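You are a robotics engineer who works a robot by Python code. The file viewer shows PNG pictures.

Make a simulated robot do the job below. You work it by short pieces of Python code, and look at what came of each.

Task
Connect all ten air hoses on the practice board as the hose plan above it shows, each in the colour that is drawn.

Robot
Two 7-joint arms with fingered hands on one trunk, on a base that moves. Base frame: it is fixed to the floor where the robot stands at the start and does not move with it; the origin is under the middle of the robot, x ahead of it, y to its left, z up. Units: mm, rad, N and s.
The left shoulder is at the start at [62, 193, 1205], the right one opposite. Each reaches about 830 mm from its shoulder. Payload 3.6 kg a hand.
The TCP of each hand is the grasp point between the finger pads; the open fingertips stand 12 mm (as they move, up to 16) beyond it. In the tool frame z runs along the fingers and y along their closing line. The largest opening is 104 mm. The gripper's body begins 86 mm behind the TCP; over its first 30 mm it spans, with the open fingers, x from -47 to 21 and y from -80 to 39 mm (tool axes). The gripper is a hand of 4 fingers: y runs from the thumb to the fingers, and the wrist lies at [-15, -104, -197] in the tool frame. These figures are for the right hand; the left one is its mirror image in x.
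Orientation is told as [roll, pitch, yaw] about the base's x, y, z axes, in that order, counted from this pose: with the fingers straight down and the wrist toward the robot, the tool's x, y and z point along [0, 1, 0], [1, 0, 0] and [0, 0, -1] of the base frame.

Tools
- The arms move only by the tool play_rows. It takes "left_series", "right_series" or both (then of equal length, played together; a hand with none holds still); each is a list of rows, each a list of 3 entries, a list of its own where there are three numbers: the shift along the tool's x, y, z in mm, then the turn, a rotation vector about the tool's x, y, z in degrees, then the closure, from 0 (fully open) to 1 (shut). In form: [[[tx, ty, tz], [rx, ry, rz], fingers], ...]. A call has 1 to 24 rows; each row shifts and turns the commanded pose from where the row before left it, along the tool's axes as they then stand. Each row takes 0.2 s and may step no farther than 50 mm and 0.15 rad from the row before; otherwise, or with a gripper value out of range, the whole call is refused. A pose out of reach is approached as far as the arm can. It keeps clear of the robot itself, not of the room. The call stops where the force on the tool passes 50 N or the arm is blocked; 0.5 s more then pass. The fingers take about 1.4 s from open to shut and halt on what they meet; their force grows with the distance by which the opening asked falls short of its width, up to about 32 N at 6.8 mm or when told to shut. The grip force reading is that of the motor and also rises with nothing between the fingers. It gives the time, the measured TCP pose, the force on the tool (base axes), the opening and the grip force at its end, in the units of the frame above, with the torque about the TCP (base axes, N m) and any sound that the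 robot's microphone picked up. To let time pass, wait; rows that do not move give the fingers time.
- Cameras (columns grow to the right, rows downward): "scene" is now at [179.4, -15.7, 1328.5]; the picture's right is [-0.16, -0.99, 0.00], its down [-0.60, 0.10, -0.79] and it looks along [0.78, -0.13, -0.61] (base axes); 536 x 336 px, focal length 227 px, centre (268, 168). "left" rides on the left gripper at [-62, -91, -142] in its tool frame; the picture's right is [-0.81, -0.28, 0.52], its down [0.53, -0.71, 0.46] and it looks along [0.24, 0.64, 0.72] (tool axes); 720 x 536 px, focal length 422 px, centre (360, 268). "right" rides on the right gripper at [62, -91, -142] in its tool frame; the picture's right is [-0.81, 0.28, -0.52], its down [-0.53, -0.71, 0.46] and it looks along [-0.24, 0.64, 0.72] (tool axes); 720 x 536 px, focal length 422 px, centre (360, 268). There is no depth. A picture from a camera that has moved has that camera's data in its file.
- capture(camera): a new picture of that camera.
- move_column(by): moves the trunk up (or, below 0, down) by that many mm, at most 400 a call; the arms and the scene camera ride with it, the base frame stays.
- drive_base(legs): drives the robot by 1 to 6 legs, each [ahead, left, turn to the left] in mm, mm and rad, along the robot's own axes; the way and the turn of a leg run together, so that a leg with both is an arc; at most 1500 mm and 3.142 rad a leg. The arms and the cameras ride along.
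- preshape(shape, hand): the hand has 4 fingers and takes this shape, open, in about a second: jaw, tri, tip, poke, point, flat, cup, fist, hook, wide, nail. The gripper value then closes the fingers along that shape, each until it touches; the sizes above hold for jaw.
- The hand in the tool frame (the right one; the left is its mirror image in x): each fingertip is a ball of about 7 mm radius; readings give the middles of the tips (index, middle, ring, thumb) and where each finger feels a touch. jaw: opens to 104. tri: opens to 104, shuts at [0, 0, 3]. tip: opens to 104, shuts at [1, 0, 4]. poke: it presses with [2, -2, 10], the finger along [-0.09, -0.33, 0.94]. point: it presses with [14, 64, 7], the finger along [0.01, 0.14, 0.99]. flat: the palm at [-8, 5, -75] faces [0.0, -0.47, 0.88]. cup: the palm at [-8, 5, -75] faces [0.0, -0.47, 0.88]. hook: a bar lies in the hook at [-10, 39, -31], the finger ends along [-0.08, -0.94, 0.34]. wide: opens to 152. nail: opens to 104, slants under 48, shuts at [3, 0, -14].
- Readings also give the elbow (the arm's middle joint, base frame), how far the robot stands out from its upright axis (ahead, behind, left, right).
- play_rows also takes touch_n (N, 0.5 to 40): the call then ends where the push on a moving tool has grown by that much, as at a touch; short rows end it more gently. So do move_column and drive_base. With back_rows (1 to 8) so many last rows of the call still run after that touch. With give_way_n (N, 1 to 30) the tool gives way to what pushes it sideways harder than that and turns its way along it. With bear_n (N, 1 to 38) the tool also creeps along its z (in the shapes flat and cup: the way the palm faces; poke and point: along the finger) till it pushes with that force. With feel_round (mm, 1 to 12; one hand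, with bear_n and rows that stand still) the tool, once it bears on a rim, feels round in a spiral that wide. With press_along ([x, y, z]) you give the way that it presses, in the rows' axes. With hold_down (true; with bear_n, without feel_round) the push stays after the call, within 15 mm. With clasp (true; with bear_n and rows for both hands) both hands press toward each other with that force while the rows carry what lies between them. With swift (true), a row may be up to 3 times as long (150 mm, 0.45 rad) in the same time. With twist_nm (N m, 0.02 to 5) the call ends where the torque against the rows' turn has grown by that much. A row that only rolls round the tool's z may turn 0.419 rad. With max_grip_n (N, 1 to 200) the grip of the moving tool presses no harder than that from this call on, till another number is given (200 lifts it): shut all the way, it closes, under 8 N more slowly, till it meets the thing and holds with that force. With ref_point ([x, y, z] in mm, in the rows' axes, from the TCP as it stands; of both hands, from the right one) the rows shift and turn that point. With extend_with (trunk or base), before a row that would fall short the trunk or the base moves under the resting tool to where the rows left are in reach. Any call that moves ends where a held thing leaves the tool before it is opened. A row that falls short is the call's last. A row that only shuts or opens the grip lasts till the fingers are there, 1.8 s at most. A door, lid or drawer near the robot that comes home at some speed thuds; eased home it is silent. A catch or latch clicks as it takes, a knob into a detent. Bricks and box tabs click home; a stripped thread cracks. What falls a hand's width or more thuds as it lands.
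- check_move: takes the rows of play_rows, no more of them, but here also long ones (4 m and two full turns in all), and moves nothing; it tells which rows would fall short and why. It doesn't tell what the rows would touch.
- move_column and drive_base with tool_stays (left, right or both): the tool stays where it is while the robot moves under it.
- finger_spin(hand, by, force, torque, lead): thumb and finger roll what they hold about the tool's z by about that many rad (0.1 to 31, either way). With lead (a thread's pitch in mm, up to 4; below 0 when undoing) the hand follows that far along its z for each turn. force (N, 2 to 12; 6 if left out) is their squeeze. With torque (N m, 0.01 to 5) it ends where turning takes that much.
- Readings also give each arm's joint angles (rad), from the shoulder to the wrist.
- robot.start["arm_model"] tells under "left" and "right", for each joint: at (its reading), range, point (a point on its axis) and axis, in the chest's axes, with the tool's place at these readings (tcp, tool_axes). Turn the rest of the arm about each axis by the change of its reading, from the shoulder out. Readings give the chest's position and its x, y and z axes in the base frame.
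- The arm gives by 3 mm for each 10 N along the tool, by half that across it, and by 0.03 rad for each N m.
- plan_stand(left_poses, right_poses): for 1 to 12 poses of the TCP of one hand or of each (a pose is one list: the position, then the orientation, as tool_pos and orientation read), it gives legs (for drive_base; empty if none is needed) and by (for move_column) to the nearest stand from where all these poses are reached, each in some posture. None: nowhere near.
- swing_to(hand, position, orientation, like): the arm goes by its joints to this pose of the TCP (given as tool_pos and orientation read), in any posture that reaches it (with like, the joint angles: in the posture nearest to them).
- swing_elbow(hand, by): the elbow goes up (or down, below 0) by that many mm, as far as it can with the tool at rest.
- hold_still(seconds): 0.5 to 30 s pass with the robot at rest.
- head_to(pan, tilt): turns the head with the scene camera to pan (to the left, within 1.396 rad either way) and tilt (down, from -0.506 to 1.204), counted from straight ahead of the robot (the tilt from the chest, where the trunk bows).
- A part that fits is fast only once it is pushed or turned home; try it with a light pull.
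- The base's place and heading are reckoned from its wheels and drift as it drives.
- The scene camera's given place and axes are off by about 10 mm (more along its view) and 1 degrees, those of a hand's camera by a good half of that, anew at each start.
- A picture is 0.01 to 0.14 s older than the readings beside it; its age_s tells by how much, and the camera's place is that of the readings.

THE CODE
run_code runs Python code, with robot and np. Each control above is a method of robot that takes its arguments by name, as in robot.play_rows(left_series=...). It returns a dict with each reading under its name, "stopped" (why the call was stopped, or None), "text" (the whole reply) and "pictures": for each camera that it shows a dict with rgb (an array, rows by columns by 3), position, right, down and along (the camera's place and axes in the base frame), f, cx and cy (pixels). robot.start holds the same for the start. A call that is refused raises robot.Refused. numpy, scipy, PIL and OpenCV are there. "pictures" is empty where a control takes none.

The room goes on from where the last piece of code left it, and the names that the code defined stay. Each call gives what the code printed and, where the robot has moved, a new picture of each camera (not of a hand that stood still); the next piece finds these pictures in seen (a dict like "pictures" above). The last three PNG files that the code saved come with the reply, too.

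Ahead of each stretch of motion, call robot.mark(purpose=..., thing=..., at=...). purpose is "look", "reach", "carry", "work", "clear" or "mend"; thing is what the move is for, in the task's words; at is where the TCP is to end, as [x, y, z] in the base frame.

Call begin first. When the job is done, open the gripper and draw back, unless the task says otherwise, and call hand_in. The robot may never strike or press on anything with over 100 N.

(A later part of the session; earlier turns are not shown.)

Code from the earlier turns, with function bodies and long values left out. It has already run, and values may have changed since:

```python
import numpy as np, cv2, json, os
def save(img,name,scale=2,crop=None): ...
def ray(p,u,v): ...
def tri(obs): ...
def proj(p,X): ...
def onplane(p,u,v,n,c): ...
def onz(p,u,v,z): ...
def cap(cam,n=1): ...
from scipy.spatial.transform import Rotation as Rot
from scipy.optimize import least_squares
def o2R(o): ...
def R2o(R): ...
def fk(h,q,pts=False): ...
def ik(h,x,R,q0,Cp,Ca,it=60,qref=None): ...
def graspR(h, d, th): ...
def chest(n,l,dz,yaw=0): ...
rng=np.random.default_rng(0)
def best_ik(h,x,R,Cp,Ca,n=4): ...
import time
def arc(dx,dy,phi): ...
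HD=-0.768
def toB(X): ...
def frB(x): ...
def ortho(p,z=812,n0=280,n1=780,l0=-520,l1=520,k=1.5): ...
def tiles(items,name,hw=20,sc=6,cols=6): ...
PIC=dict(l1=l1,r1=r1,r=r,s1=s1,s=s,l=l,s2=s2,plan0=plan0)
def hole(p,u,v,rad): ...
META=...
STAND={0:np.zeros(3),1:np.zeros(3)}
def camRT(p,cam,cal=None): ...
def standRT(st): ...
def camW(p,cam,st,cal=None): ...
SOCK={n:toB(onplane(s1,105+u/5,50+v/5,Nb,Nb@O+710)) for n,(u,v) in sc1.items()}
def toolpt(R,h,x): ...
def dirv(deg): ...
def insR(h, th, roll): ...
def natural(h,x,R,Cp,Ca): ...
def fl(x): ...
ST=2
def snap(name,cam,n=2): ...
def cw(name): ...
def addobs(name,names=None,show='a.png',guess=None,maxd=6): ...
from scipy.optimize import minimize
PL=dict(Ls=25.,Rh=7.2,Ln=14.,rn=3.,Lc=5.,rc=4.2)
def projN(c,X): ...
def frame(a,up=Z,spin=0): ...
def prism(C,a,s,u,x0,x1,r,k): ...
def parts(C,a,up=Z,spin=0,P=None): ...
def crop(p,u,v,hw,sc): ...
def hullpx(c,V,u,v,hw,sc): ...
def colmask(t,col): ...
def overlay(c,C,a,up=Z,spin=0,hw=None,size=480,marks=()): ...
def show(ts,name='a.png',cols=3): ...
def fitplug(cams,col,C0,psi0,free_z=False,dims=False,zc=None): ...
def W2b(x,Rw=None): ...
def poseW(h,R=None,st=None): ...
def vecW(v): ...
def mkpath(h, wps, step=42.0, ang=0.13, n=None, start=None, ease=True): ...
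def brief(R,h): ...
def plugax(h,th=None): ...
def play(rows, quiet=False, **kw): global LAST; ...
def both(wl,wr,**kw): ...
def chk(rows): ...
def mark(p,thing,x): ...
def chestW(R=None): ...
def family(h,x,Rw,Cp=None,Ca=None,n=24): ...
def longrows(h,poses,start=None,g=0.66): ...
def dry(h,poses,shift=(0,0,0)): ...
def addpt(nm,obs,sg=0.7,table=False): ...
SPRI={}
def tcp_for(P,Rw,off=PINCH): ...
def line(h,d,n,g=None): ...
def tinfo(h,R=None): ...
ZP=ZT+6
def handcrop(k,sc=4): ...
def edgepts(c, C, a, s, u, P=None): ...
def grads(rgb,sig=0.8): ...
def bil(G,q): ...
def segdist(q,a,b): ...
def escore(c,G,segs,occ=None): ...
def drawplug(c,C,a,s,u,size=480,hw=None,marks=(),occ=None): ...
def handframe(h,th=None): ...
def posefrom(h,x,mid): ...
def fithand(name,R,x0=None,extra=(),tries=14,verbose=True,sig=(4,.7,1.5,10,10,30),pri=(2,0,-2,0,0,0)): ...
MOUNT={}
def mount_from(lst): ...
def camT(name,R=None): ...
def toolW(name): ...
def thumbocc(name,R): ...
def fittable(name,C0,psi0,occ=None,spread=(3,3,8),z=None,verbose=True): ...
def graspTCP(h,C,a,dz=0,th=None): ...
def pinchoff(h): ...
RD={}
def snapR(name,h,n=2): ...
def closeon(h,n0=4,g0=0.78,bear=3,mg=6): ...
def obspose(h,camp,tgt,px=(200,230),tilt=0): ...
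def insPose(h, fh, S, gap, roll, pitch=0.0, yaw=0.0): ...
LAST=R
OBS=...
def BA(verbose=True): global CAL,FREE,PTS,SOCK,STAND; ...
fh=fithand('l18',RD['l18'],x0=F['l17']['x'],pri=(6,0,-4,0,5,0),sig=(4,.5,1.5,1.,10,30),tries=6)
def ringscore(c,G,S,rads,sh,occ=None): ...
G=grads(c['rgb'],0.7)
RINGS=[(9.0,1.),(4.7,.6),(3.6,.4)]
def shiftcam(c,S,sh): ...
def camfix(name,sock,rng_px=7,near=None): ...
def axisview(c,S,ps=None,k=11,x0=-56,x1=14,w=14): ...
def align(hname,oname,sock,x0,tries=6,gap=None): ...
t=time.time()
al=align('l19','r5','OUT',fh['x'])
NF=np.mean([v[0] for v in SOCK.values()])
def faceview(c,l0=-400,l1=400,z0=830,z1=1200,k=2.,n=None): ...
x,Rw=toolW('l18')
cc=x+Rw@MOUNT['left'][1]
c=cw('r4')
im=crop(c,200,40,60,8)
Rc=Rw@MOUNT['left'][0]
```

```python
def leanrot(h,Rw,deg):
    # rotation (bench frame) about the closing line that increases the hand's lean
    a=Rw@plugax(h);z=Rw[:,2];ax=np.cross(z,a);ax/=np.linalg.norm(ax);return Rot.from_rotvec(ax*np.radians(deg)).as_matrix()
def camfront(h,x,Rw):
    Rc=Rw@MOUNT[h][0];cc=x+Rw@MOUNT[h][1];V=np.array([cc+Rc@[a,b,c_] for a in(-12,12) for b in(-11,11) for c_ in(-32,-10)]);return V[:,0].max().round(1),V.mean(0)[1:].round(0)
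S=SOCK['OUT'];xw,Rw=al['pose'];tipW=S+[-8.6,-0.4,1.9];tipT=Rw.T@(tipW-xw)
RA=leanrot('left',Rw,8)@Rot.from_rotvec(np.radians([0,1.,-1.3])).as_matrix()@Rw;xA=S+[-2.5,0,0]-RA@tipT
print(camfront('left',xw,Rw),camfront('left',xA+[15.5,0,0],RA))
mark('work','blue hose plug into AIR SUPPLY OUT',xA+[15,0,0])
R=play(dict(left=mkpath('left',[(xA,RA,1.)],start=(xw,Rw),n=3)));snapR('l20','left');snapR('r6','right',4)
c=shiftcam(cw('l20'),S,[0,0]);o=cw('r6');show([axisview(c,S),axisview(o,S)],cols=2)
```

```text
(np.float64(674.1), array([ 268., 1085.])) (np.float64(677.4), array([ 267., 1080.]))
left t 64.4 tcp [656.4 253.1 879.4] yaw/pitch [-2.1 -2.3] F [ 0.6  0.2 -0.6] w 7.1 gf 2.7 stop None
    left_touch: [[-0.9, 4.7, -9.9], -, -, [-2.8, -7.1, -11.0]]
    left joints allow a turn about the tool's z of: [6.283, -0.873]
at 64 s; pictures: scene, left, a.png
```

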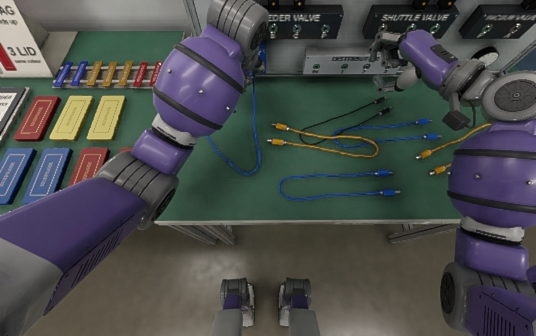

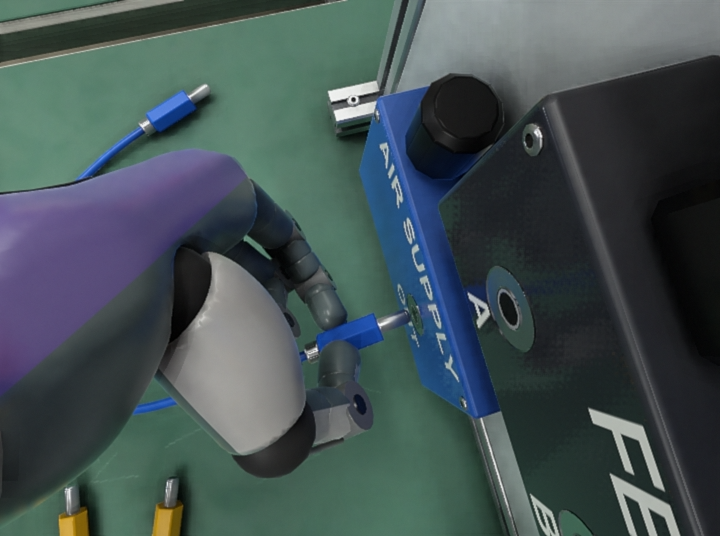

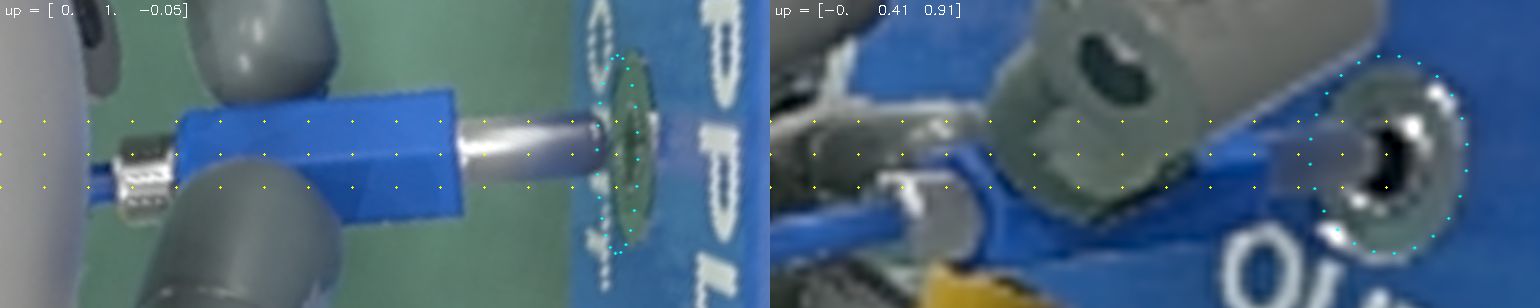

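```python
def look2(h,sock,tag,obs=True):
    oh='right' if h=='left' else 'left';S=SOCK[sock]
    snapR(tag+'h',h);ims=[axisview(cw(tag+'h'),S)]
    if obs: snapR(tag+'o',oh,3);ims.append(axisview(cw(tag+'o'),S))
    return ims
rows=line('left',[1.5,-0.3,-0.5],1)+line('left',[7.5,0,0],5)
R=play(dict(left=rows),touch_n=2.5);tinfo('left')
show(look2('left','OUT','a1'),cols=2)
```

```text
left t 66.1 tcp [664.5 254.2 878.2] yaw/pitch [-2.1 -2.2] F [-2.3 -0.2 -0.7] w 7.2 gf 5.4 stop None
    left_touch: [[-1.4, 4.1, -9.5], -, -, [-4.8, -8.5, -10.0]]
    left joints allow a turn about the tool's z of: [6.283, -1.047]
  tips W [661.3 270.6 884. ] [660.2 252.8 897.6] tool [-3.5, 10.1, -14.1] [-3.1, -12.3, -15.3] M [ 0.01 -0.01 -0.04]
at 66 s; pictures: scene, left, a.png
```

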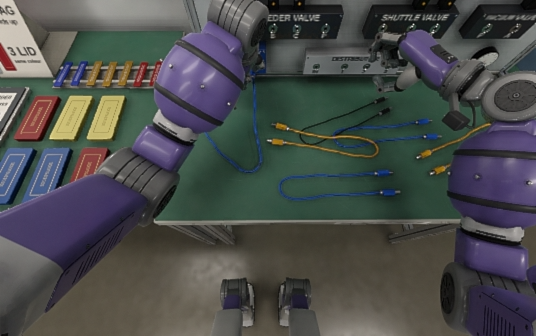

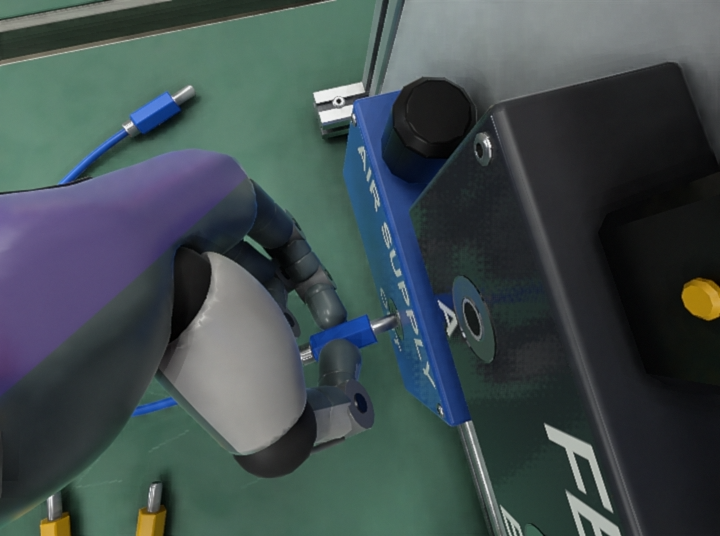

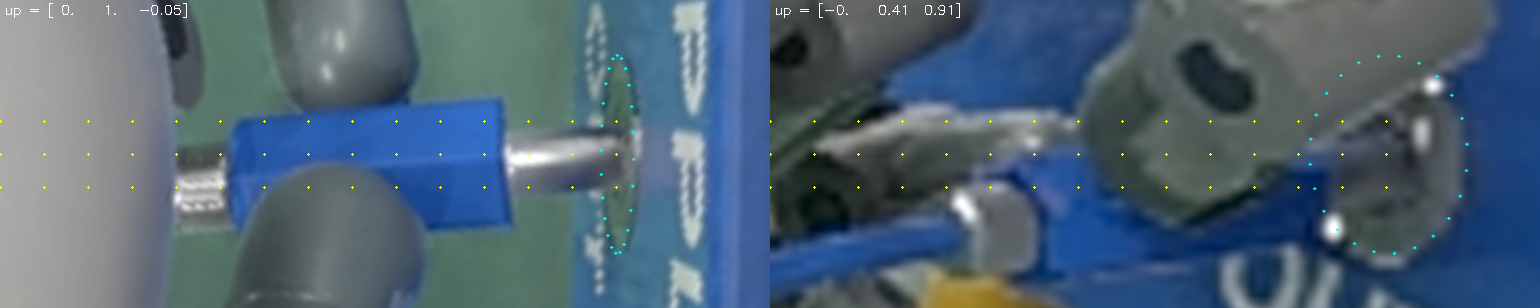

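```python
rows=line('left',[0.6,2,3.6],3)+line('left',[6,0,0],4)
R=play(dict(left=rows),touch_n=4);tinfo('left')
show(look2('left','OUT','a2'),cols=2)
```

```text
left t 67.9 tcp [670.5 255.3 882.9] yaw/pitch [-2.  -2.2] F [-2.3  0.  -0.9] w 6.6 gf 3.0 stop None
    left_touch: [[-4.7, 5.0, -8.2], -, -, [-3.8, -7.7, -9.9]]
    left joints allow a turn about the tool's z of: [6.283, -1.222]
  tips W [668.  271.2 887.7] [666.2 253.9 902.3] tool [-3.6, 10.2, -12.8] [-3.1, -12.3, -15.3] M [-0.04 -0.02  0.01]
at 68 s; pictures: scene, left, a.png
```

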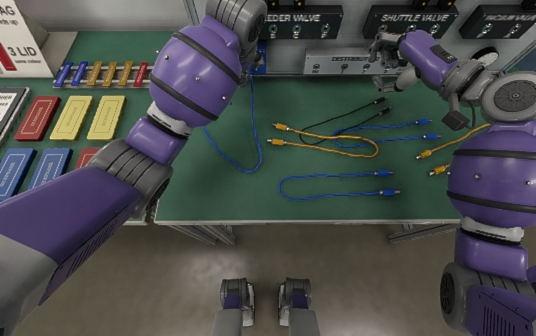

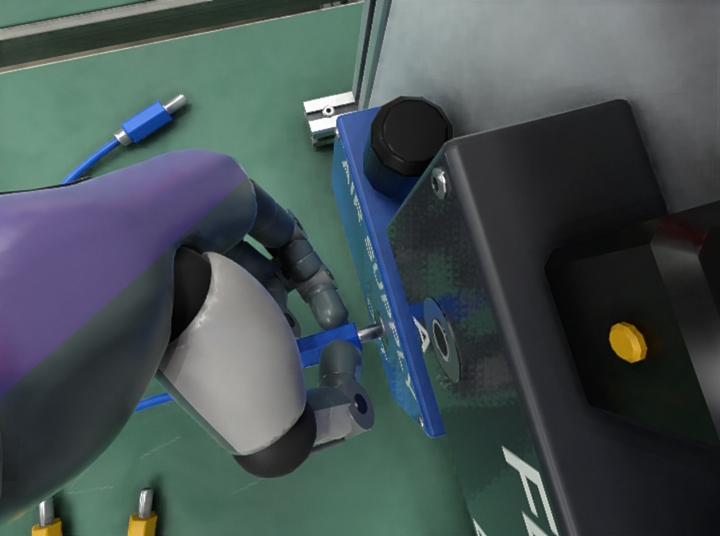

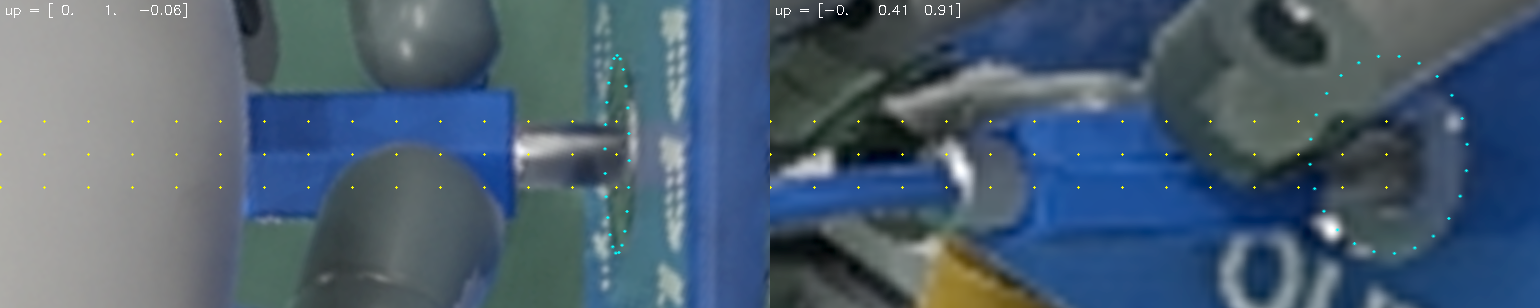

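```python
R=play(dict(left=[[[0,0,0],[0,0,0],1.0]]*3),max_grip_n=24);tinfo('left')
ims=look2('left','OUT','a3')
R=play(dict(left=line('left',[5,0,0],4)),touch_n=15);tinfo('left')
show(ims+look2('left','OUT','a4'),cols=2)
```

```text
left t 68.7 tcp [670.7 255.2 883. ] yaw/pitch [-2.  -2.2] F [-0.7  0.6 -1.2] w 5.7 gf 10.3 stop None
    left_touch: [[-4.9, 5.4, -7.7], -, -, [-3.9, -8.5, -8.4]]
    left joints allow a turn about the tool's z of: [6.283, -1.222]
  tips W [667.2 270.6 887.5] [666.5 253.8 902.4] tool [-2.5, 10.0, -12.8] [-3.1, -12.3, -15.3] M [-0.02 -0.02 -0.02]
left t 69.8 tcp [674.7 255.  883.4] yaw/pitch [-2.1 -2.3] F [-6.9 -0.5 -0.1] w 5.4 gf 23.7 stop None
    left_touch: [[-4.3, 4.7, -8.2], -, -, [-3.5, -7.9, -8.3]]
    left joints allow a turn about the tool's z of: [6.283, -1.571]
  tips W [671.3 269.2 889.5] [670.4 253.6 902.8] tool [-2.9, 8.1, -13.3] [-3.1, -12.3, -15.3] M [-0.   -0.03  0.03]
at 70 s; pictures: scene, a.png
```

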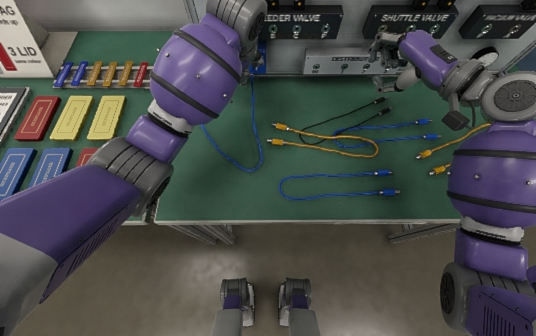

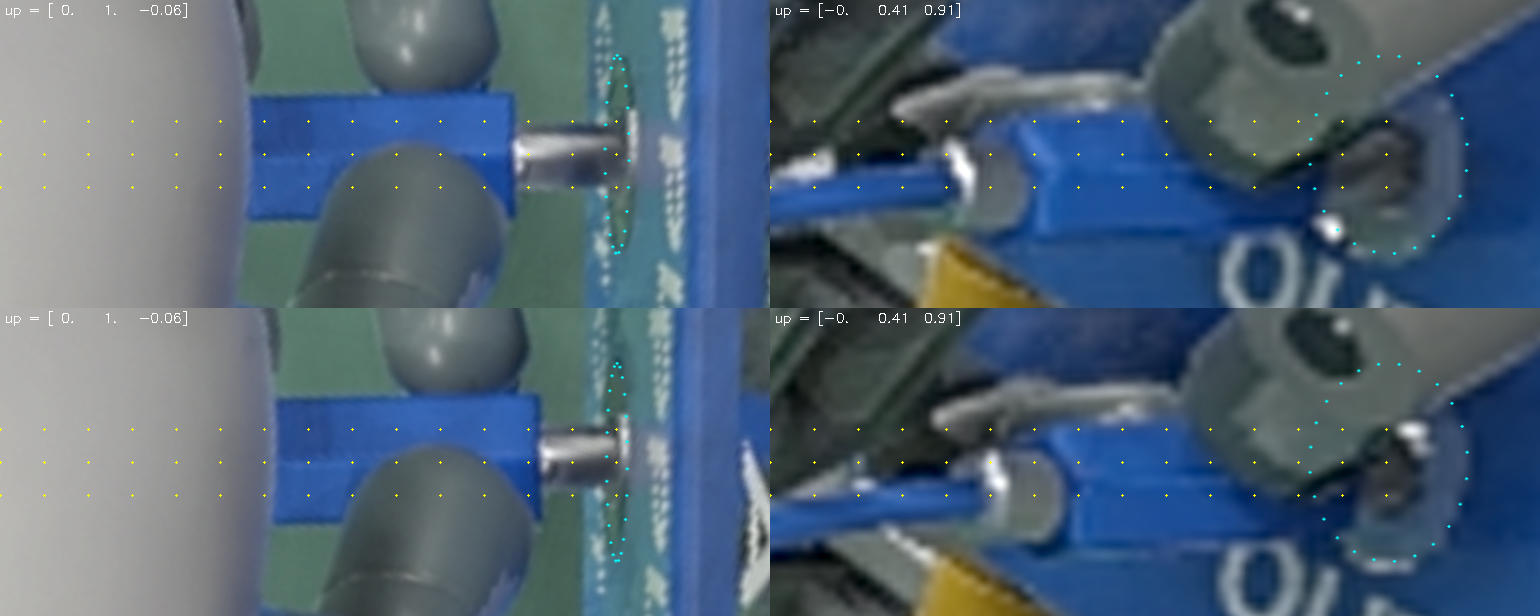

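```python
def pivrows(h,d,lean,n,g=None,piv=None):
    x,Rw=poseW(h);pv=pinchoff(h) if piv is None else piv;R2=leanrot(h,Rw,lean)@Rw;x2=x+Rw@pv+np.array(d,float)-R2@pv
    return mkpath(h,[(x2,R2,g)],n=n,ease=False)
R=play(dict(left=pivrows('left',[8.5,0,0],3,6)),touch_n=18);tinfo('left')
show(look2('left','OUT','a5'),cols=2);print(camfront('left',*toolW('a5h')))
```

```text
left t 71.3 tcp [679.8 254.7 883.2] yaw/pitch [-0.3  0.1] F [-12.1   0.8   0. ] w 5.8 gf 23.7 stop None
    left_touch: [[-4.4, 4.9, -9.1], -, -, [-2.3, -7.3, -8.4]]
    left joints allow a turn about the tool's z of: [6.283, -1.571]
  tips W [676.8 270.1 890. ] [673.  251.5 901.5] tool [-4.5, 8.8, -14.0] [-0.7, -13.1, -14.8] M [-0.01 -0.05  0.04]
(np.float64(676.7), array([ 268., 1081.]))
at 71 s; pictures: scene, left, a.png
```

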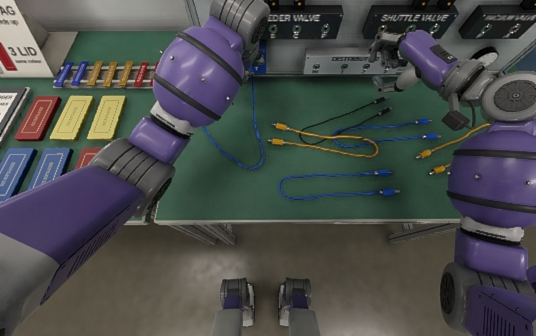

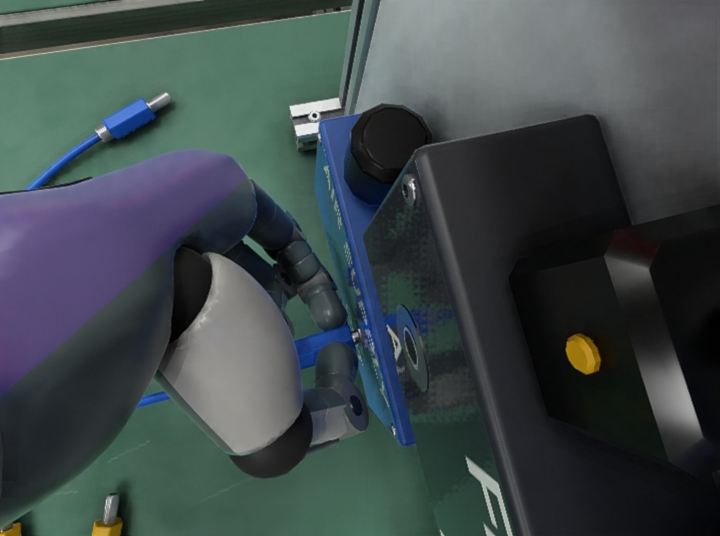

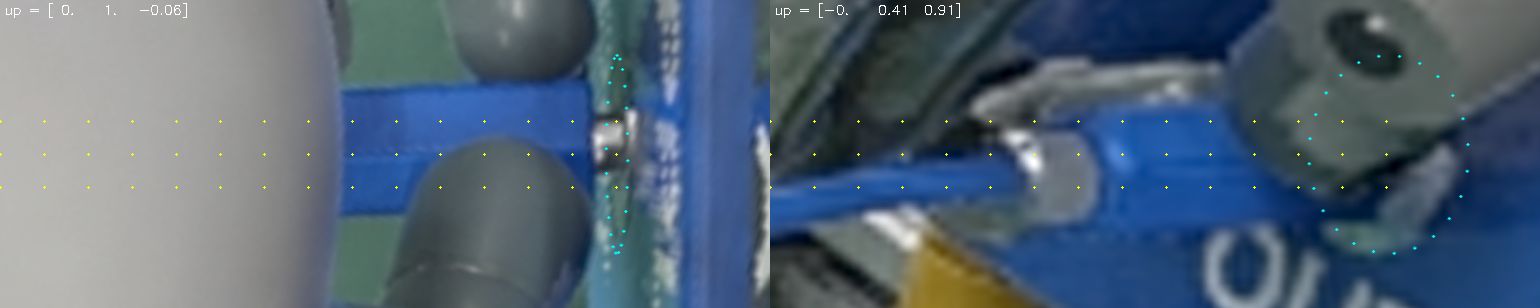

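```python
R=play(dict(left=line('left',[5,0,0],4)),touch_n=13);tinfo('left')
show(look2('left','OUT','a6'),cols=2);print(camfront('left',*toolW('a6h')))
```

```text
left t 72.3 tcp [682.8 254.6 883.9] yaw/pitch [-0.3 -0.1] F [-17.4   1.   -1.4] w 5.8 gf 24.0 stop None
    left_touch: [[-4.1, 4.9, -8.6], -, -, [-3.0, -8.2, -8.4]]
    left joints allow a turn about the tool's z of: [6.283, -1.571]
    heard: snap
  tips W [679.8 270.1 890.7] [676.  251.4 902.2] tool [-4.5, 8.8, -14.0] [-0.7, -13.1, -14.8] M [-0.   -0.08  0.1 ]
(np.float64(678.4), array([ 267., 1082.]))
at 72 s; pictures: scene, a.png
```

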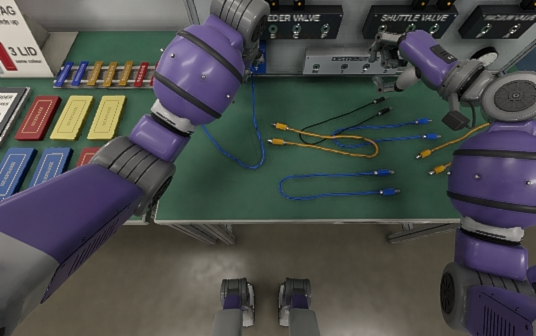

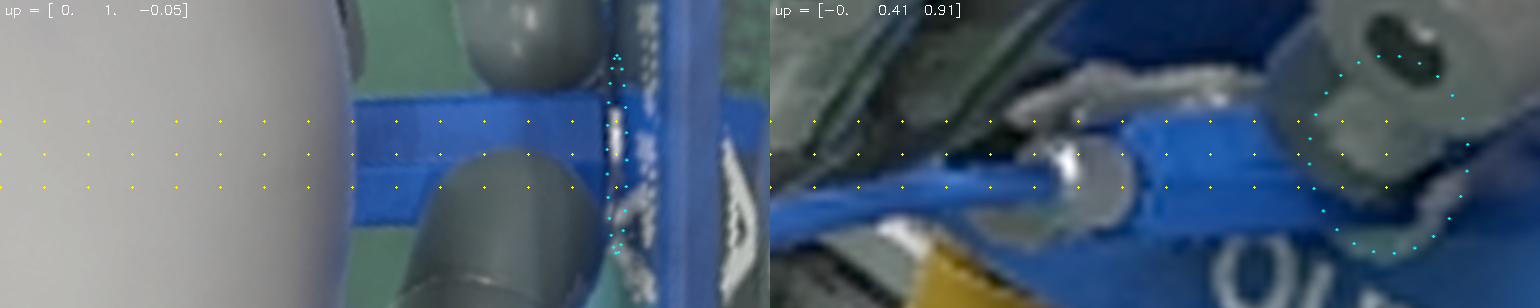

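```python
mark('work','light pull on the plug in AIR SUPPLY OUT',poseW('left')[0]-[6,0,0])
R=play(dict(left=line('left',[-6.5,0,0],3)+line('left',[0,0,0],2)));tinfo('left')
show(look2('left','OUT','a7'),cols=2)
```

```text
left t 73.4 tcp [682.7 254.8 884. ] yaw/pitch [-0.4  0.1] F [-3.5  0.  -1.5] w 5.6 gf 24.4 stop None
    left_touch: [[-3.7, 4.6, -9.1], -, -, [-2.5, -8.4, -7.8]]
    left joints allow a turn about the tool's z of: [6.283, -1.571]
  tips W [679.6 270.2 890.8] [675.8 251.6 902.3] tool [-4.5, 8.8, -14.0] [-0.7, -13.1, -14.8] M [ 0.01 -0.02 -0.01]
at 73 s; pictures: scene, a.png
```

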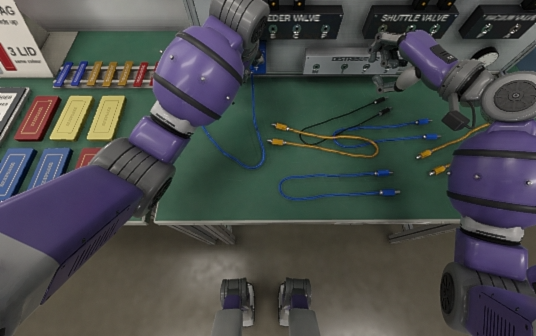

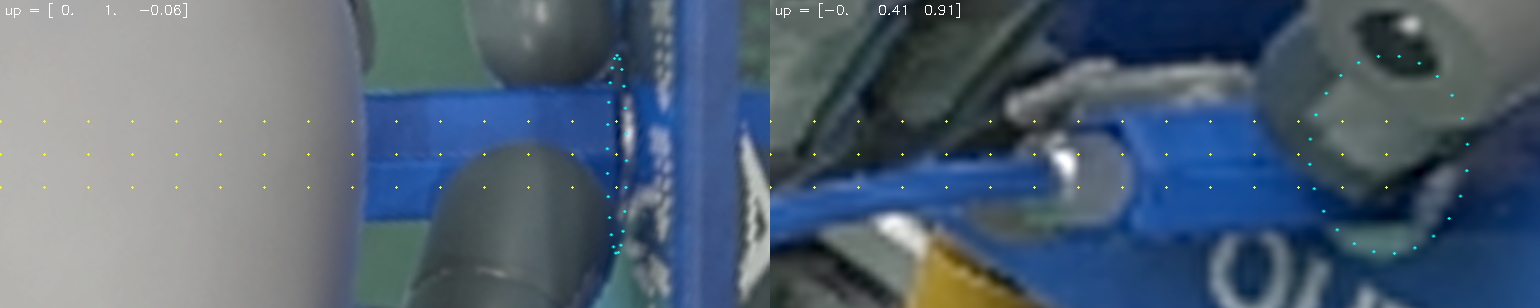

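```python
R=play(dict(left=line('left',[-5,0,0],2)+line('left',[0,0,0],2)));tinfo('left')
ims=look2('left','OUT','a8');show(ims,cols=2)
```

```text
left t 74.7 tcp [678.8 255.3 883.3] yaw/pitch [-0.2  0.2] F [ 0.4  1.1 -1.5] w 4.4 gf 17.8 stop None
    left_touch: [[-4.7, 4.6, -9.6], -, -, [-3.1, -7.8, -9.2]]
    left joints allow a turn about the tool's z of: [6.283, -1.571]
  tips W [676.2 270.  889.9] [671.2 253.5 901. ] tool [-4.7, 8.2, -13.3] [-0.2, -11.7, -15.4] M [-0.02  0.01  0.01]
at 75 s; pictures: scene, a.png
```

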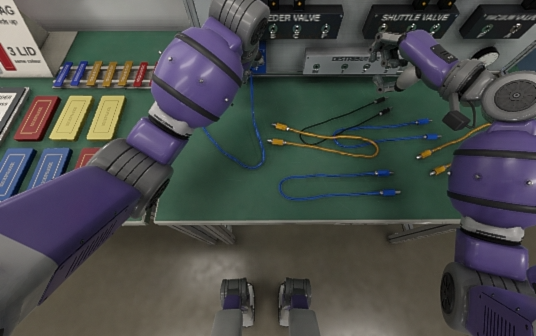

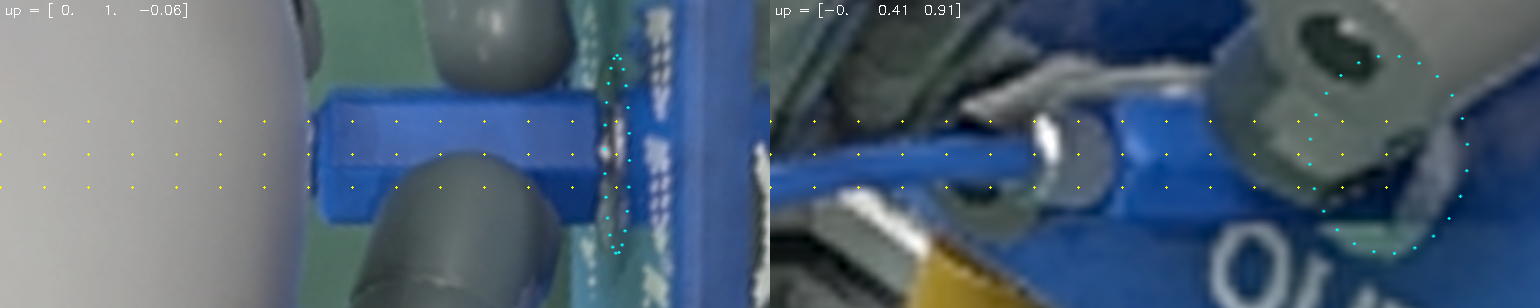

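```python
R=play(dict(left=line('left',[-4,0,0],2)+line('left',[0,0,0],2)));tinfo('left')
show(ims+look2('left','OUT','a9'),cols=2)
```

```text
left t 75.8 tcp [677.2 256.  884.3] yaw/pitch [-0.2  0.3] F [ 6.4 -0.8 -0.5] w 4.3 gf 24.1 stop None
    left_touch: [[-4.4, 4.2, -9.1], -, -, [-4.0, -8.4, -7.6]]
    left joints allow a turn about the tool's z of: [6.283, -1.571]
  tips W [674.6 270.7 891. ] [672.9 253.  903.4] tool [-4.7, 8.2, -13.3] [-3.4, -13.4, -14.2] M [ 0.    0.07 -0.04]
at 76 s; pictures: scene, a.png
```

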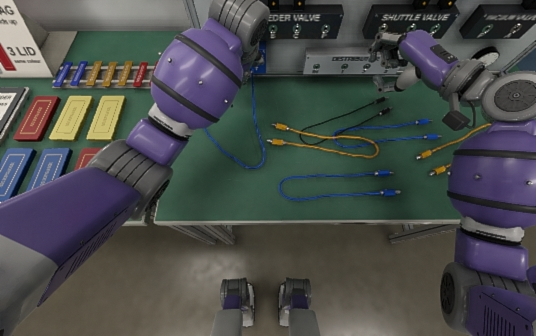

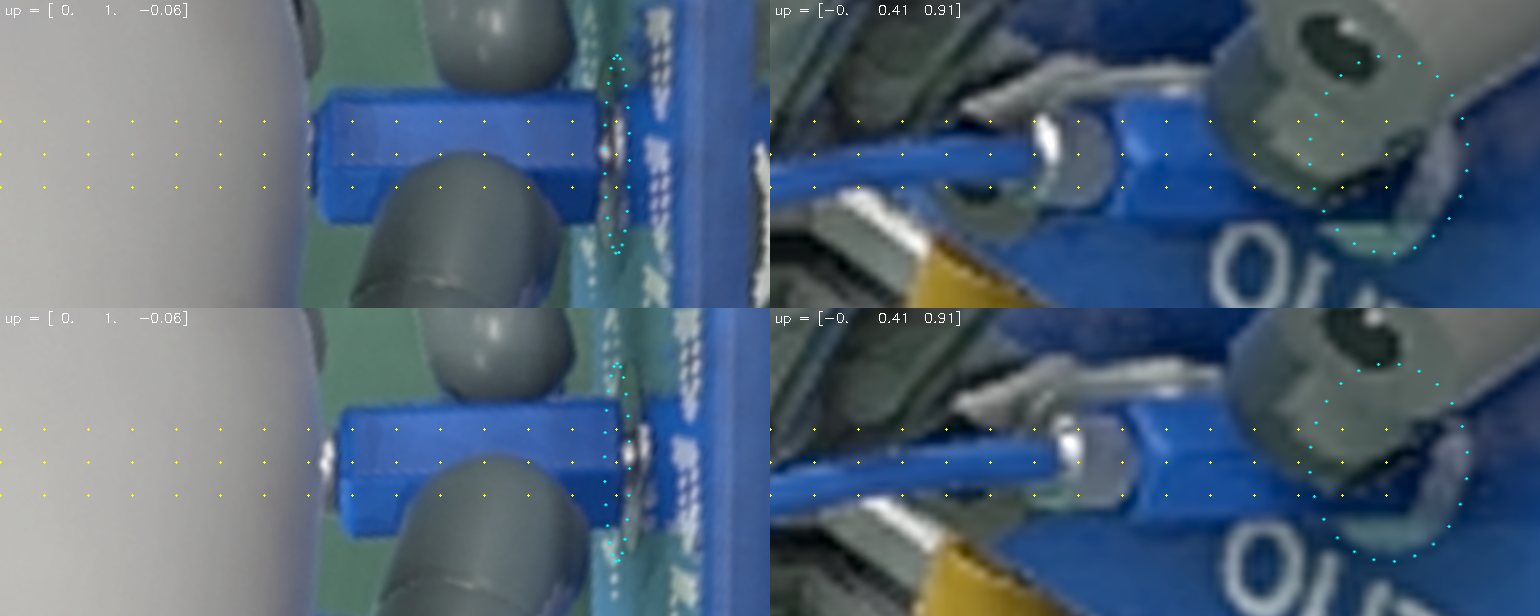

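```python
def release_rows(h,unload=2.5,g=0.74):
    x,Rw=poseW(h);up=Rw@handframe(h)[2]
    return [[fl(Rw.T@np.array([unload,0,0])),[0,0,0],g],[[0,0,0],[0,0,0],g]],(x+[unload,0,0],Rw),x+up*28+[-14,0,0]
DONE=['OUT']
r0,st,xr=release_rows('left')
mark('clear','blue hose plug in AIR SUPPLY OUT',xr)
R=play(dict(left=r0));tinfo('left')
BL=236.+74
xo,Ro=obspose('left',np.array([450,BL+250-74,1020.]),[686,250-74,1010],tilt=15);print(xo,xo+Ro@[15,-104,-197])
x,Rw=poseW('left')
wl=[(xr,Rw,0.74),(xr+[-35,50,45],None,0.76),(xo,Ro,0.78)]
Cy=np.array([548,188,ZP]);xg,Rg=graspTCP('right',Cy-[0,74,0],dirv(70.5),70)
rows=both(wl,[(poseW('right')[0]+[-30,0,0],None,.78),(xg,Rg,0.78)]);print(len(rows['left']));t=chk(rows)
```

```text
left t 76.7 tcp [676.5 254.3 882.7] yaw/pitch [-0.3  0.3] F [ 0.5 -0.2  0.5] w 12.9 gf 0.1 stop None
    left joints allow a turn about the tool's z of: [6.283, -1.571]
  tips W [672.6 271.4 885.9] [672.4 248.5 903.5] tool [-2.8, 12.2, -12.7] [-3.4, -16.7, -13.9] M [-0.01  0.01  0.  ]
[607.02 403.82 990.32] [ 472.26  578.84 1022.84]
22
check: every row is in reach
left fingertips at the last pose, as now bent (base frame): [[1073.0, 71.0, 1015.0], [1084.0, 118.0, 1019.0], [1101.0, 125.0, 1017.0], [1064.0, 96.0, 984.0]]
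right fingertips at the last pose, as now bent (base frame): [[829.0, -118.0, 899.0], [795.0, -109.0, 922.0], [777.0, -114.0, 921.0], [810.0, -83.0, 899.0]]
at 77 s; pictures: scene, left
```

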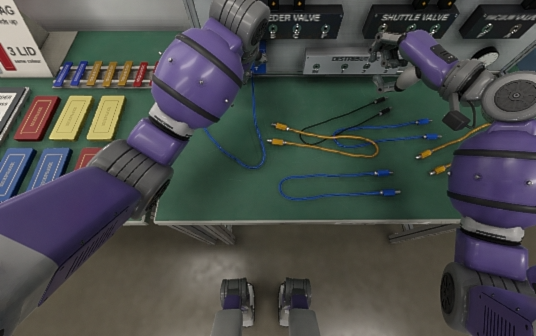

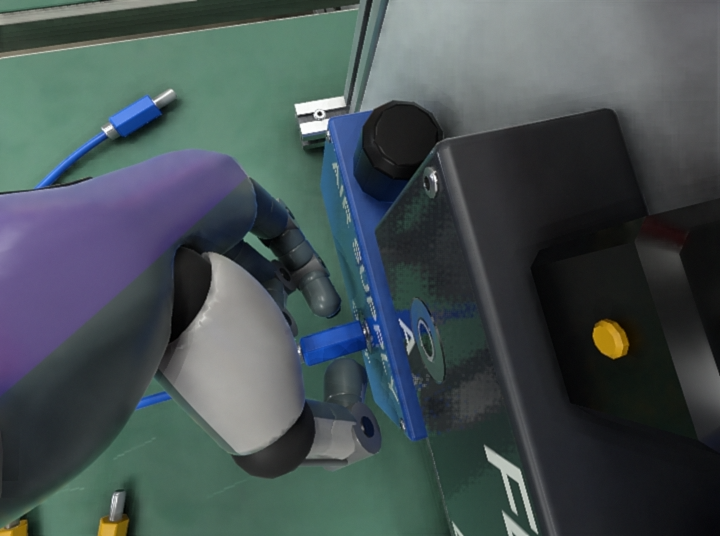

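```python
TH=np.radians(28);BACK=6.
def drive(dn,dl,turn=0.):
    global ST,LAST
    old=STAND[ST].copy();R=robot.drive_base(legs=[[float(dn),float(dl),float(turn)]]);LAST=R;ST=max(STAND)+1;STAND[ST]=old;SPRI[ST]=old.copy()
    print('drive',R['stopped'],baseW())
    return R
def baseW():
    x,y,a=LAST['robot x, y, heading'];Rm,t=standRT(STAND[ST]);p=Rm@np.array([x,y,0])+t;return np.r_[p[:2],np.degrees(a-HD+STAND[ST][2])].round(1)
R=play(rows)
mark('reach','yellow hose',xg+[0,74,-70])
drive(0,74)
snapR('r7','right');snapR('l21','left');snap('s6','scene',3)
```

```text
left t 81.7 tcp [608.1 404.3 991.8] yaw/pitch [-114.5   -2.9] F [ 0.2  0.4 -0.3] w 23.7 gf 0.0 stop None
    left joints allow a turn about the tool's z of: [5.061, -2.967]
    right joints allow a turn about the tool's z of: [1.047, -4.189]
right t 81.7 tcp [550.8 112.9 884.9] yaw/pitch [70.5  2.3] F [-0.8  0.5 -0.8] w 23.2 gf 0.1 stop None
    left joints allow a turn about the tool's z of: [5.061, -2.967]
    right joints allow a turn about the tool's z of: [1.047, -4.189]
drive None [ 76.7 304.7  -0.1]
at 83 s; pictures: scene, right, left
```

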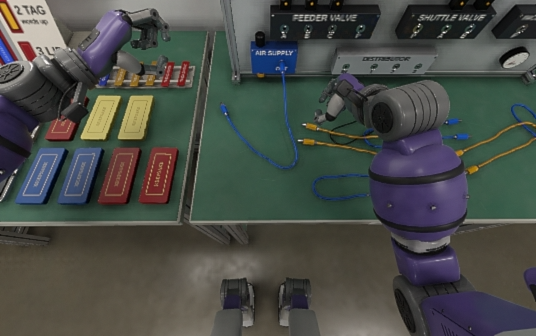

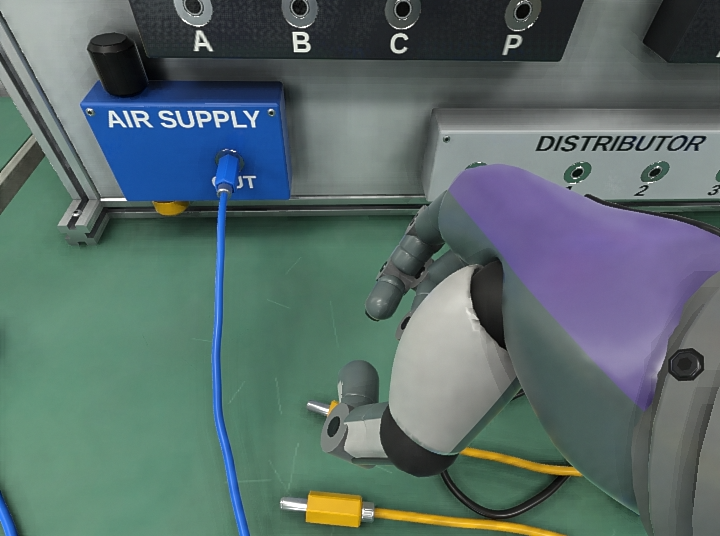

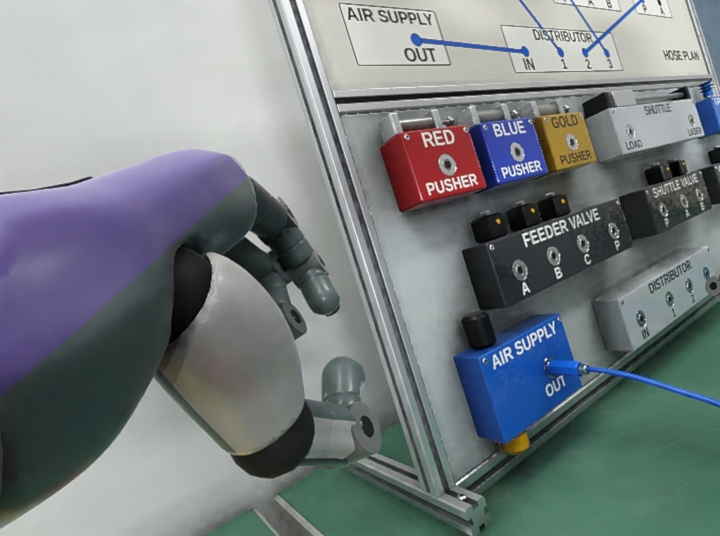

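```python
def detect(name,socks,pre=None):
    p=PIC[name];c=cw(name);G=grads(p['rgb'],1.0);out=[]
    vis=[n for n in socks if (SOCK[n]-c['position'])@c['along']>60 and (lambda q:8<q[0]<712 and 8<q[1]<528)(proj(c,SOCK[n]))]
    if pre is None:
        gr=np.arange(-12,12.1,1.5);b=max((sum(ringscore(c,G,SOCK[n],RINGS,np.array([x,y])*300/((SOCK[n]-c['position'])@c['along'])) for n in vis),x,y) for x in gr for y in gr);pre=np.array(b[1:])
    for n in vis:
        d=(SOCK[n]-c['position'])@c['along'];u,v=proj(c,SOCK[n])+pre*300/d;rad=2.8*p['f']/d
        for i in range(2): u,v=hole(p,u,v,rad)
        out.append((name,n,u,v,0.4))
    return out
def reloc(obs,add=True):
    global STAND
    def res(x):
        r=[]
        for k,n,u,v,sg in obs:
            c=camW(PIC[k],META[k][0],x*[1,1,1e-3]);r+=list((proj(c,SOCK[n])-[u,v])*((SOCK[n]-c['position'])@c['along'])/c['f'])
        return np.r_[r,(x-STAND[ST]*[1,1,1e3])/[30,30,20]]
    so=least_squares(res,STAND[ST]*[1,1,1e3],loss='soft_l1');STAND[ST]=so.x*[1,1,1e-3]
    rr=so.fun[:-3].reshape(-1,2);print('stand',so.x.round(1),'base',baseW(),'resid mm',[(o[1],round(float(np.linalg.norm(e)),1)) for o,e in zip(obs,rr)])
    if add: OBS.extend([o for o,e in zip(obs,rr) if np.linalg.norm(e)<3])
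    tiles([(o[0]+' '+o[1],PIC[o[0]],o[2],o[3]) for o in obs],'b.png',hw=20,sc=3,cols=12)
ob_=detect('r7',['fA','fB','fC','fP','d1','d2'])+detect('l21',['RED','BLUE','GOLD','fA','fB','fC','fP','IN','d1','LOAD'])
reloc(ob_)
ft2=fittable('r7',onz(cw('r7'),334,509,ZP),82);show([ft2['img'],overlay(cw('r7'),np.array([549,188,ZP]),dirv(70.5))])
```

```text
stand [ 0.3 -2.1 -1.6] base [ 75.8 303.2   0.1] resid mm [('fB', 1.2), ('fC', 0.5), ('fP', 0.3), ('d1', 0.3), ('d2', 0.3), ('RED', 0.4), ('BLUE', 0.2), ('GOLD', 0.2), ('fA', 0.8), ('fB', 0.4), ('fC', 0.4), ('fP', 0.1), ('IN', 0.3), ('d1', 0.0), ('LOAD', 0.1)]
r7 plug [502.8 197.9 826.8] psi 81.1 spin 0 score [-751, -751, -750, -750, -750]
at 83 s; pictures: b.png, a.png
```

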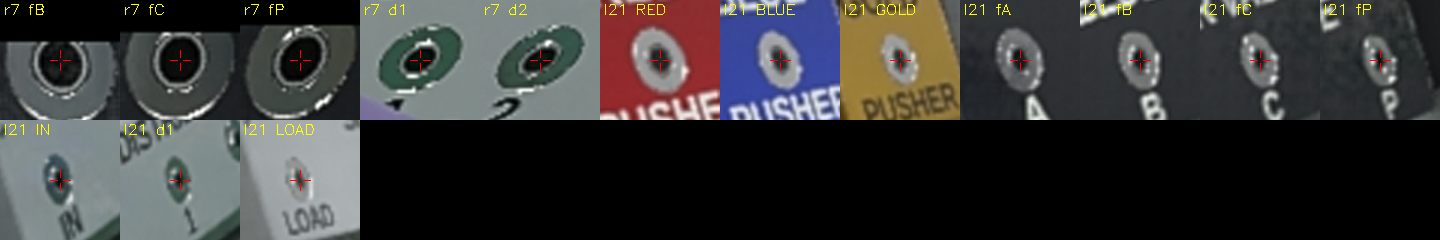

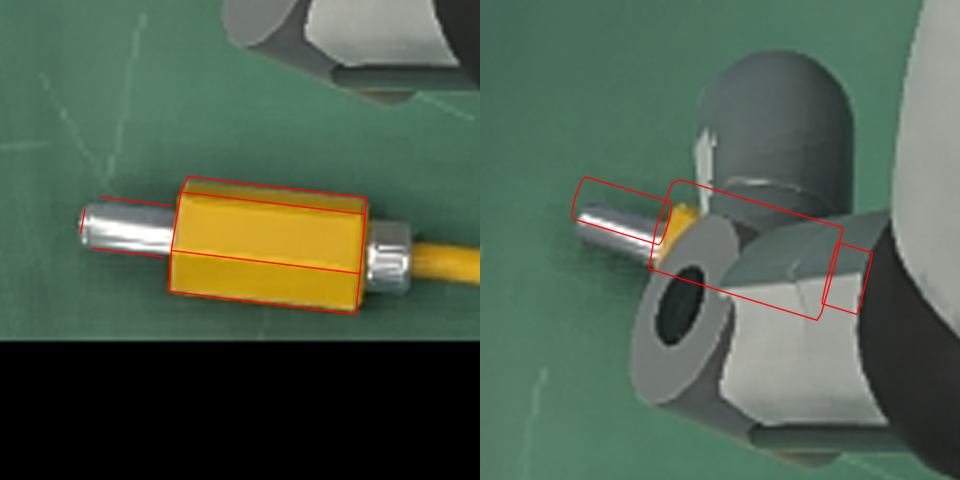

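```python
GO=0.79
def hover(h,C,a,tag,dz=9,via=None,start=None,col=None):
    xg,Rg=graspTCP(h,C,a,dz)
    rows={h:mkpath(h,(via or [])+[(xg+[0,0,16],Rg,GO),(xg,Rg,GO)],start=start,step=36)}
    t=chk(rows)
    if 'every row' not in t: return None
    R=play(rows);snapR(tag,h)
    ft=fittable(tag,C,np.degrees(np.arctan2(a[1],a[0])),thumbocc(tag,R),spread=(2.5,2.5,4));show([ft['img']]);return ft
mark('reach','yellow hose plug for FEEDER VALVE B',graspTCP('right',ft2['C'],ft2['a'])[0])
ft=hover('right',ft2['C'],ft2['a'],'y1a',start=toolW('r7'))
```

```text
check: every row is in reach
right fingertips at the last pose, as now bent (base frame): [[858.0, -23.0, 837.0], [823.0, -21.0, 861.0], [807.0, -29.0, 860.0], [833.0, 7.0, 838.0]]
right t 84.5 tcp [503.5 198.1 822.6] yaw/pitch [81.  -0.1] F [-0.9  0.4 -0.1] w 23.2 gf 0.0 stop None
    right joints allow a turn about the tool's z of: [1.396, -4.014]
y1a plug [502.5 197.4 826.8] psi 81.8 spin -2 score [-893, -892, -891, -890, -889]
at 85 s; pictures: scene, right, a.png
```

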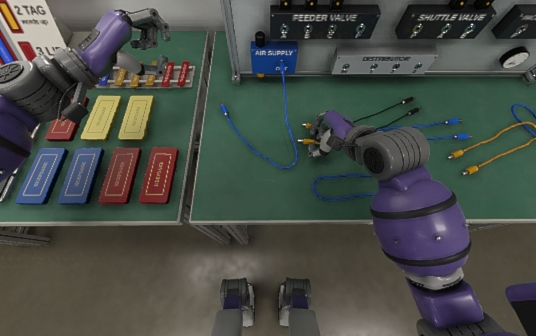

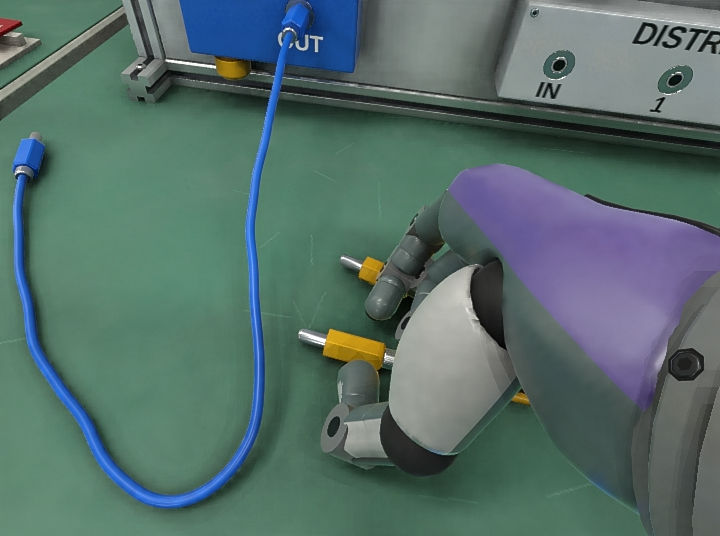

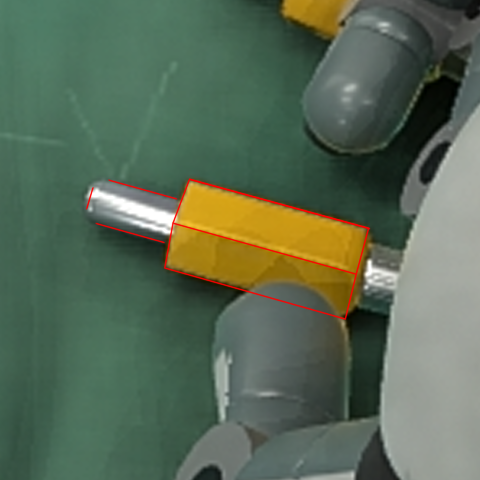

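```python
def pick(h,ft,tag,frm,bear=4,mg=5,lift=24):
    xg,Rg=graspTCP(h,ft['C'],ft['a'],1.0)
    play({h:mkpath(h,[(xg,Rg,GO)],start=toolW(frm),n=2)},quiet=True)
    closeon(h,4,GO,bear,mg);snapR(tag+'c',h)
    R=play({h:line(h,[0,0,lift],3)});tinfo(h);snapR(tag+'l',h)
    out=[fithand(k,RD[k],pri=(6,0,-3,0,p,0),sig=(4,.6,1.5,1.5,10,30),tries=4,verbose=False) for k,p in ((tag+'c',0),(tag+'l',4))]
    for o in out: print('along,left,up,yaw,pitch,spin',o['x'].round(1))
    show([o['img'] for o in out]);return out[1]
fh=pick('right',ft,'y1','y1a')
```

```text
right t 87.1 tcp [503.3 196.  814.4] yaw/pitch [81.8 -0. ] F [ 1.3 -0.4  4.5] w 9.6 gf 3.4 stop None
    right_touch: [[-1.0, 10.1, -9.2], -, -, [0.3, -11.5, -10.0]]
    right joints allow a turn about the tool's z of: [1.396, -4.014]
  tips W [512.6 191.5 827.2] [488.3 193.3 829.4] tool [3.2, 9.9, -12.8] [2.8, -14.4, -15.6] M [-0.04  0.    0.04]
right t 88.1 tcp [502.1 196.3 836.7] yaw/pitch [81.8 -0. ] F [-0.8  0.3 -0.3] w 7.5 gf 3.7 stop None
    right_touch: [[3.1, 4.2, -9.1], -, -, [3.9, -8.0, -9.0]]
    right joints allow a turn about the tool's z of: [1.222, -4.014]
  tips W [511.3 192.7 850.9] [488.9 193.1 851.3] tool [4.6, 9.6, -13.6] [2.4, -12.6, -15.3] M [ 0.01 -0.01 -0.01]
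along,left,up,yaw,pitch,spin [ 5.9 -0.1 -1.4  1.1  2.  -3. ]
along,left,up,yaw,pitch,spin [ 5.8  0.3 -4.4  0.4  8.5 -2.5]
at 88 s; pictures: scene, right, a.png
```

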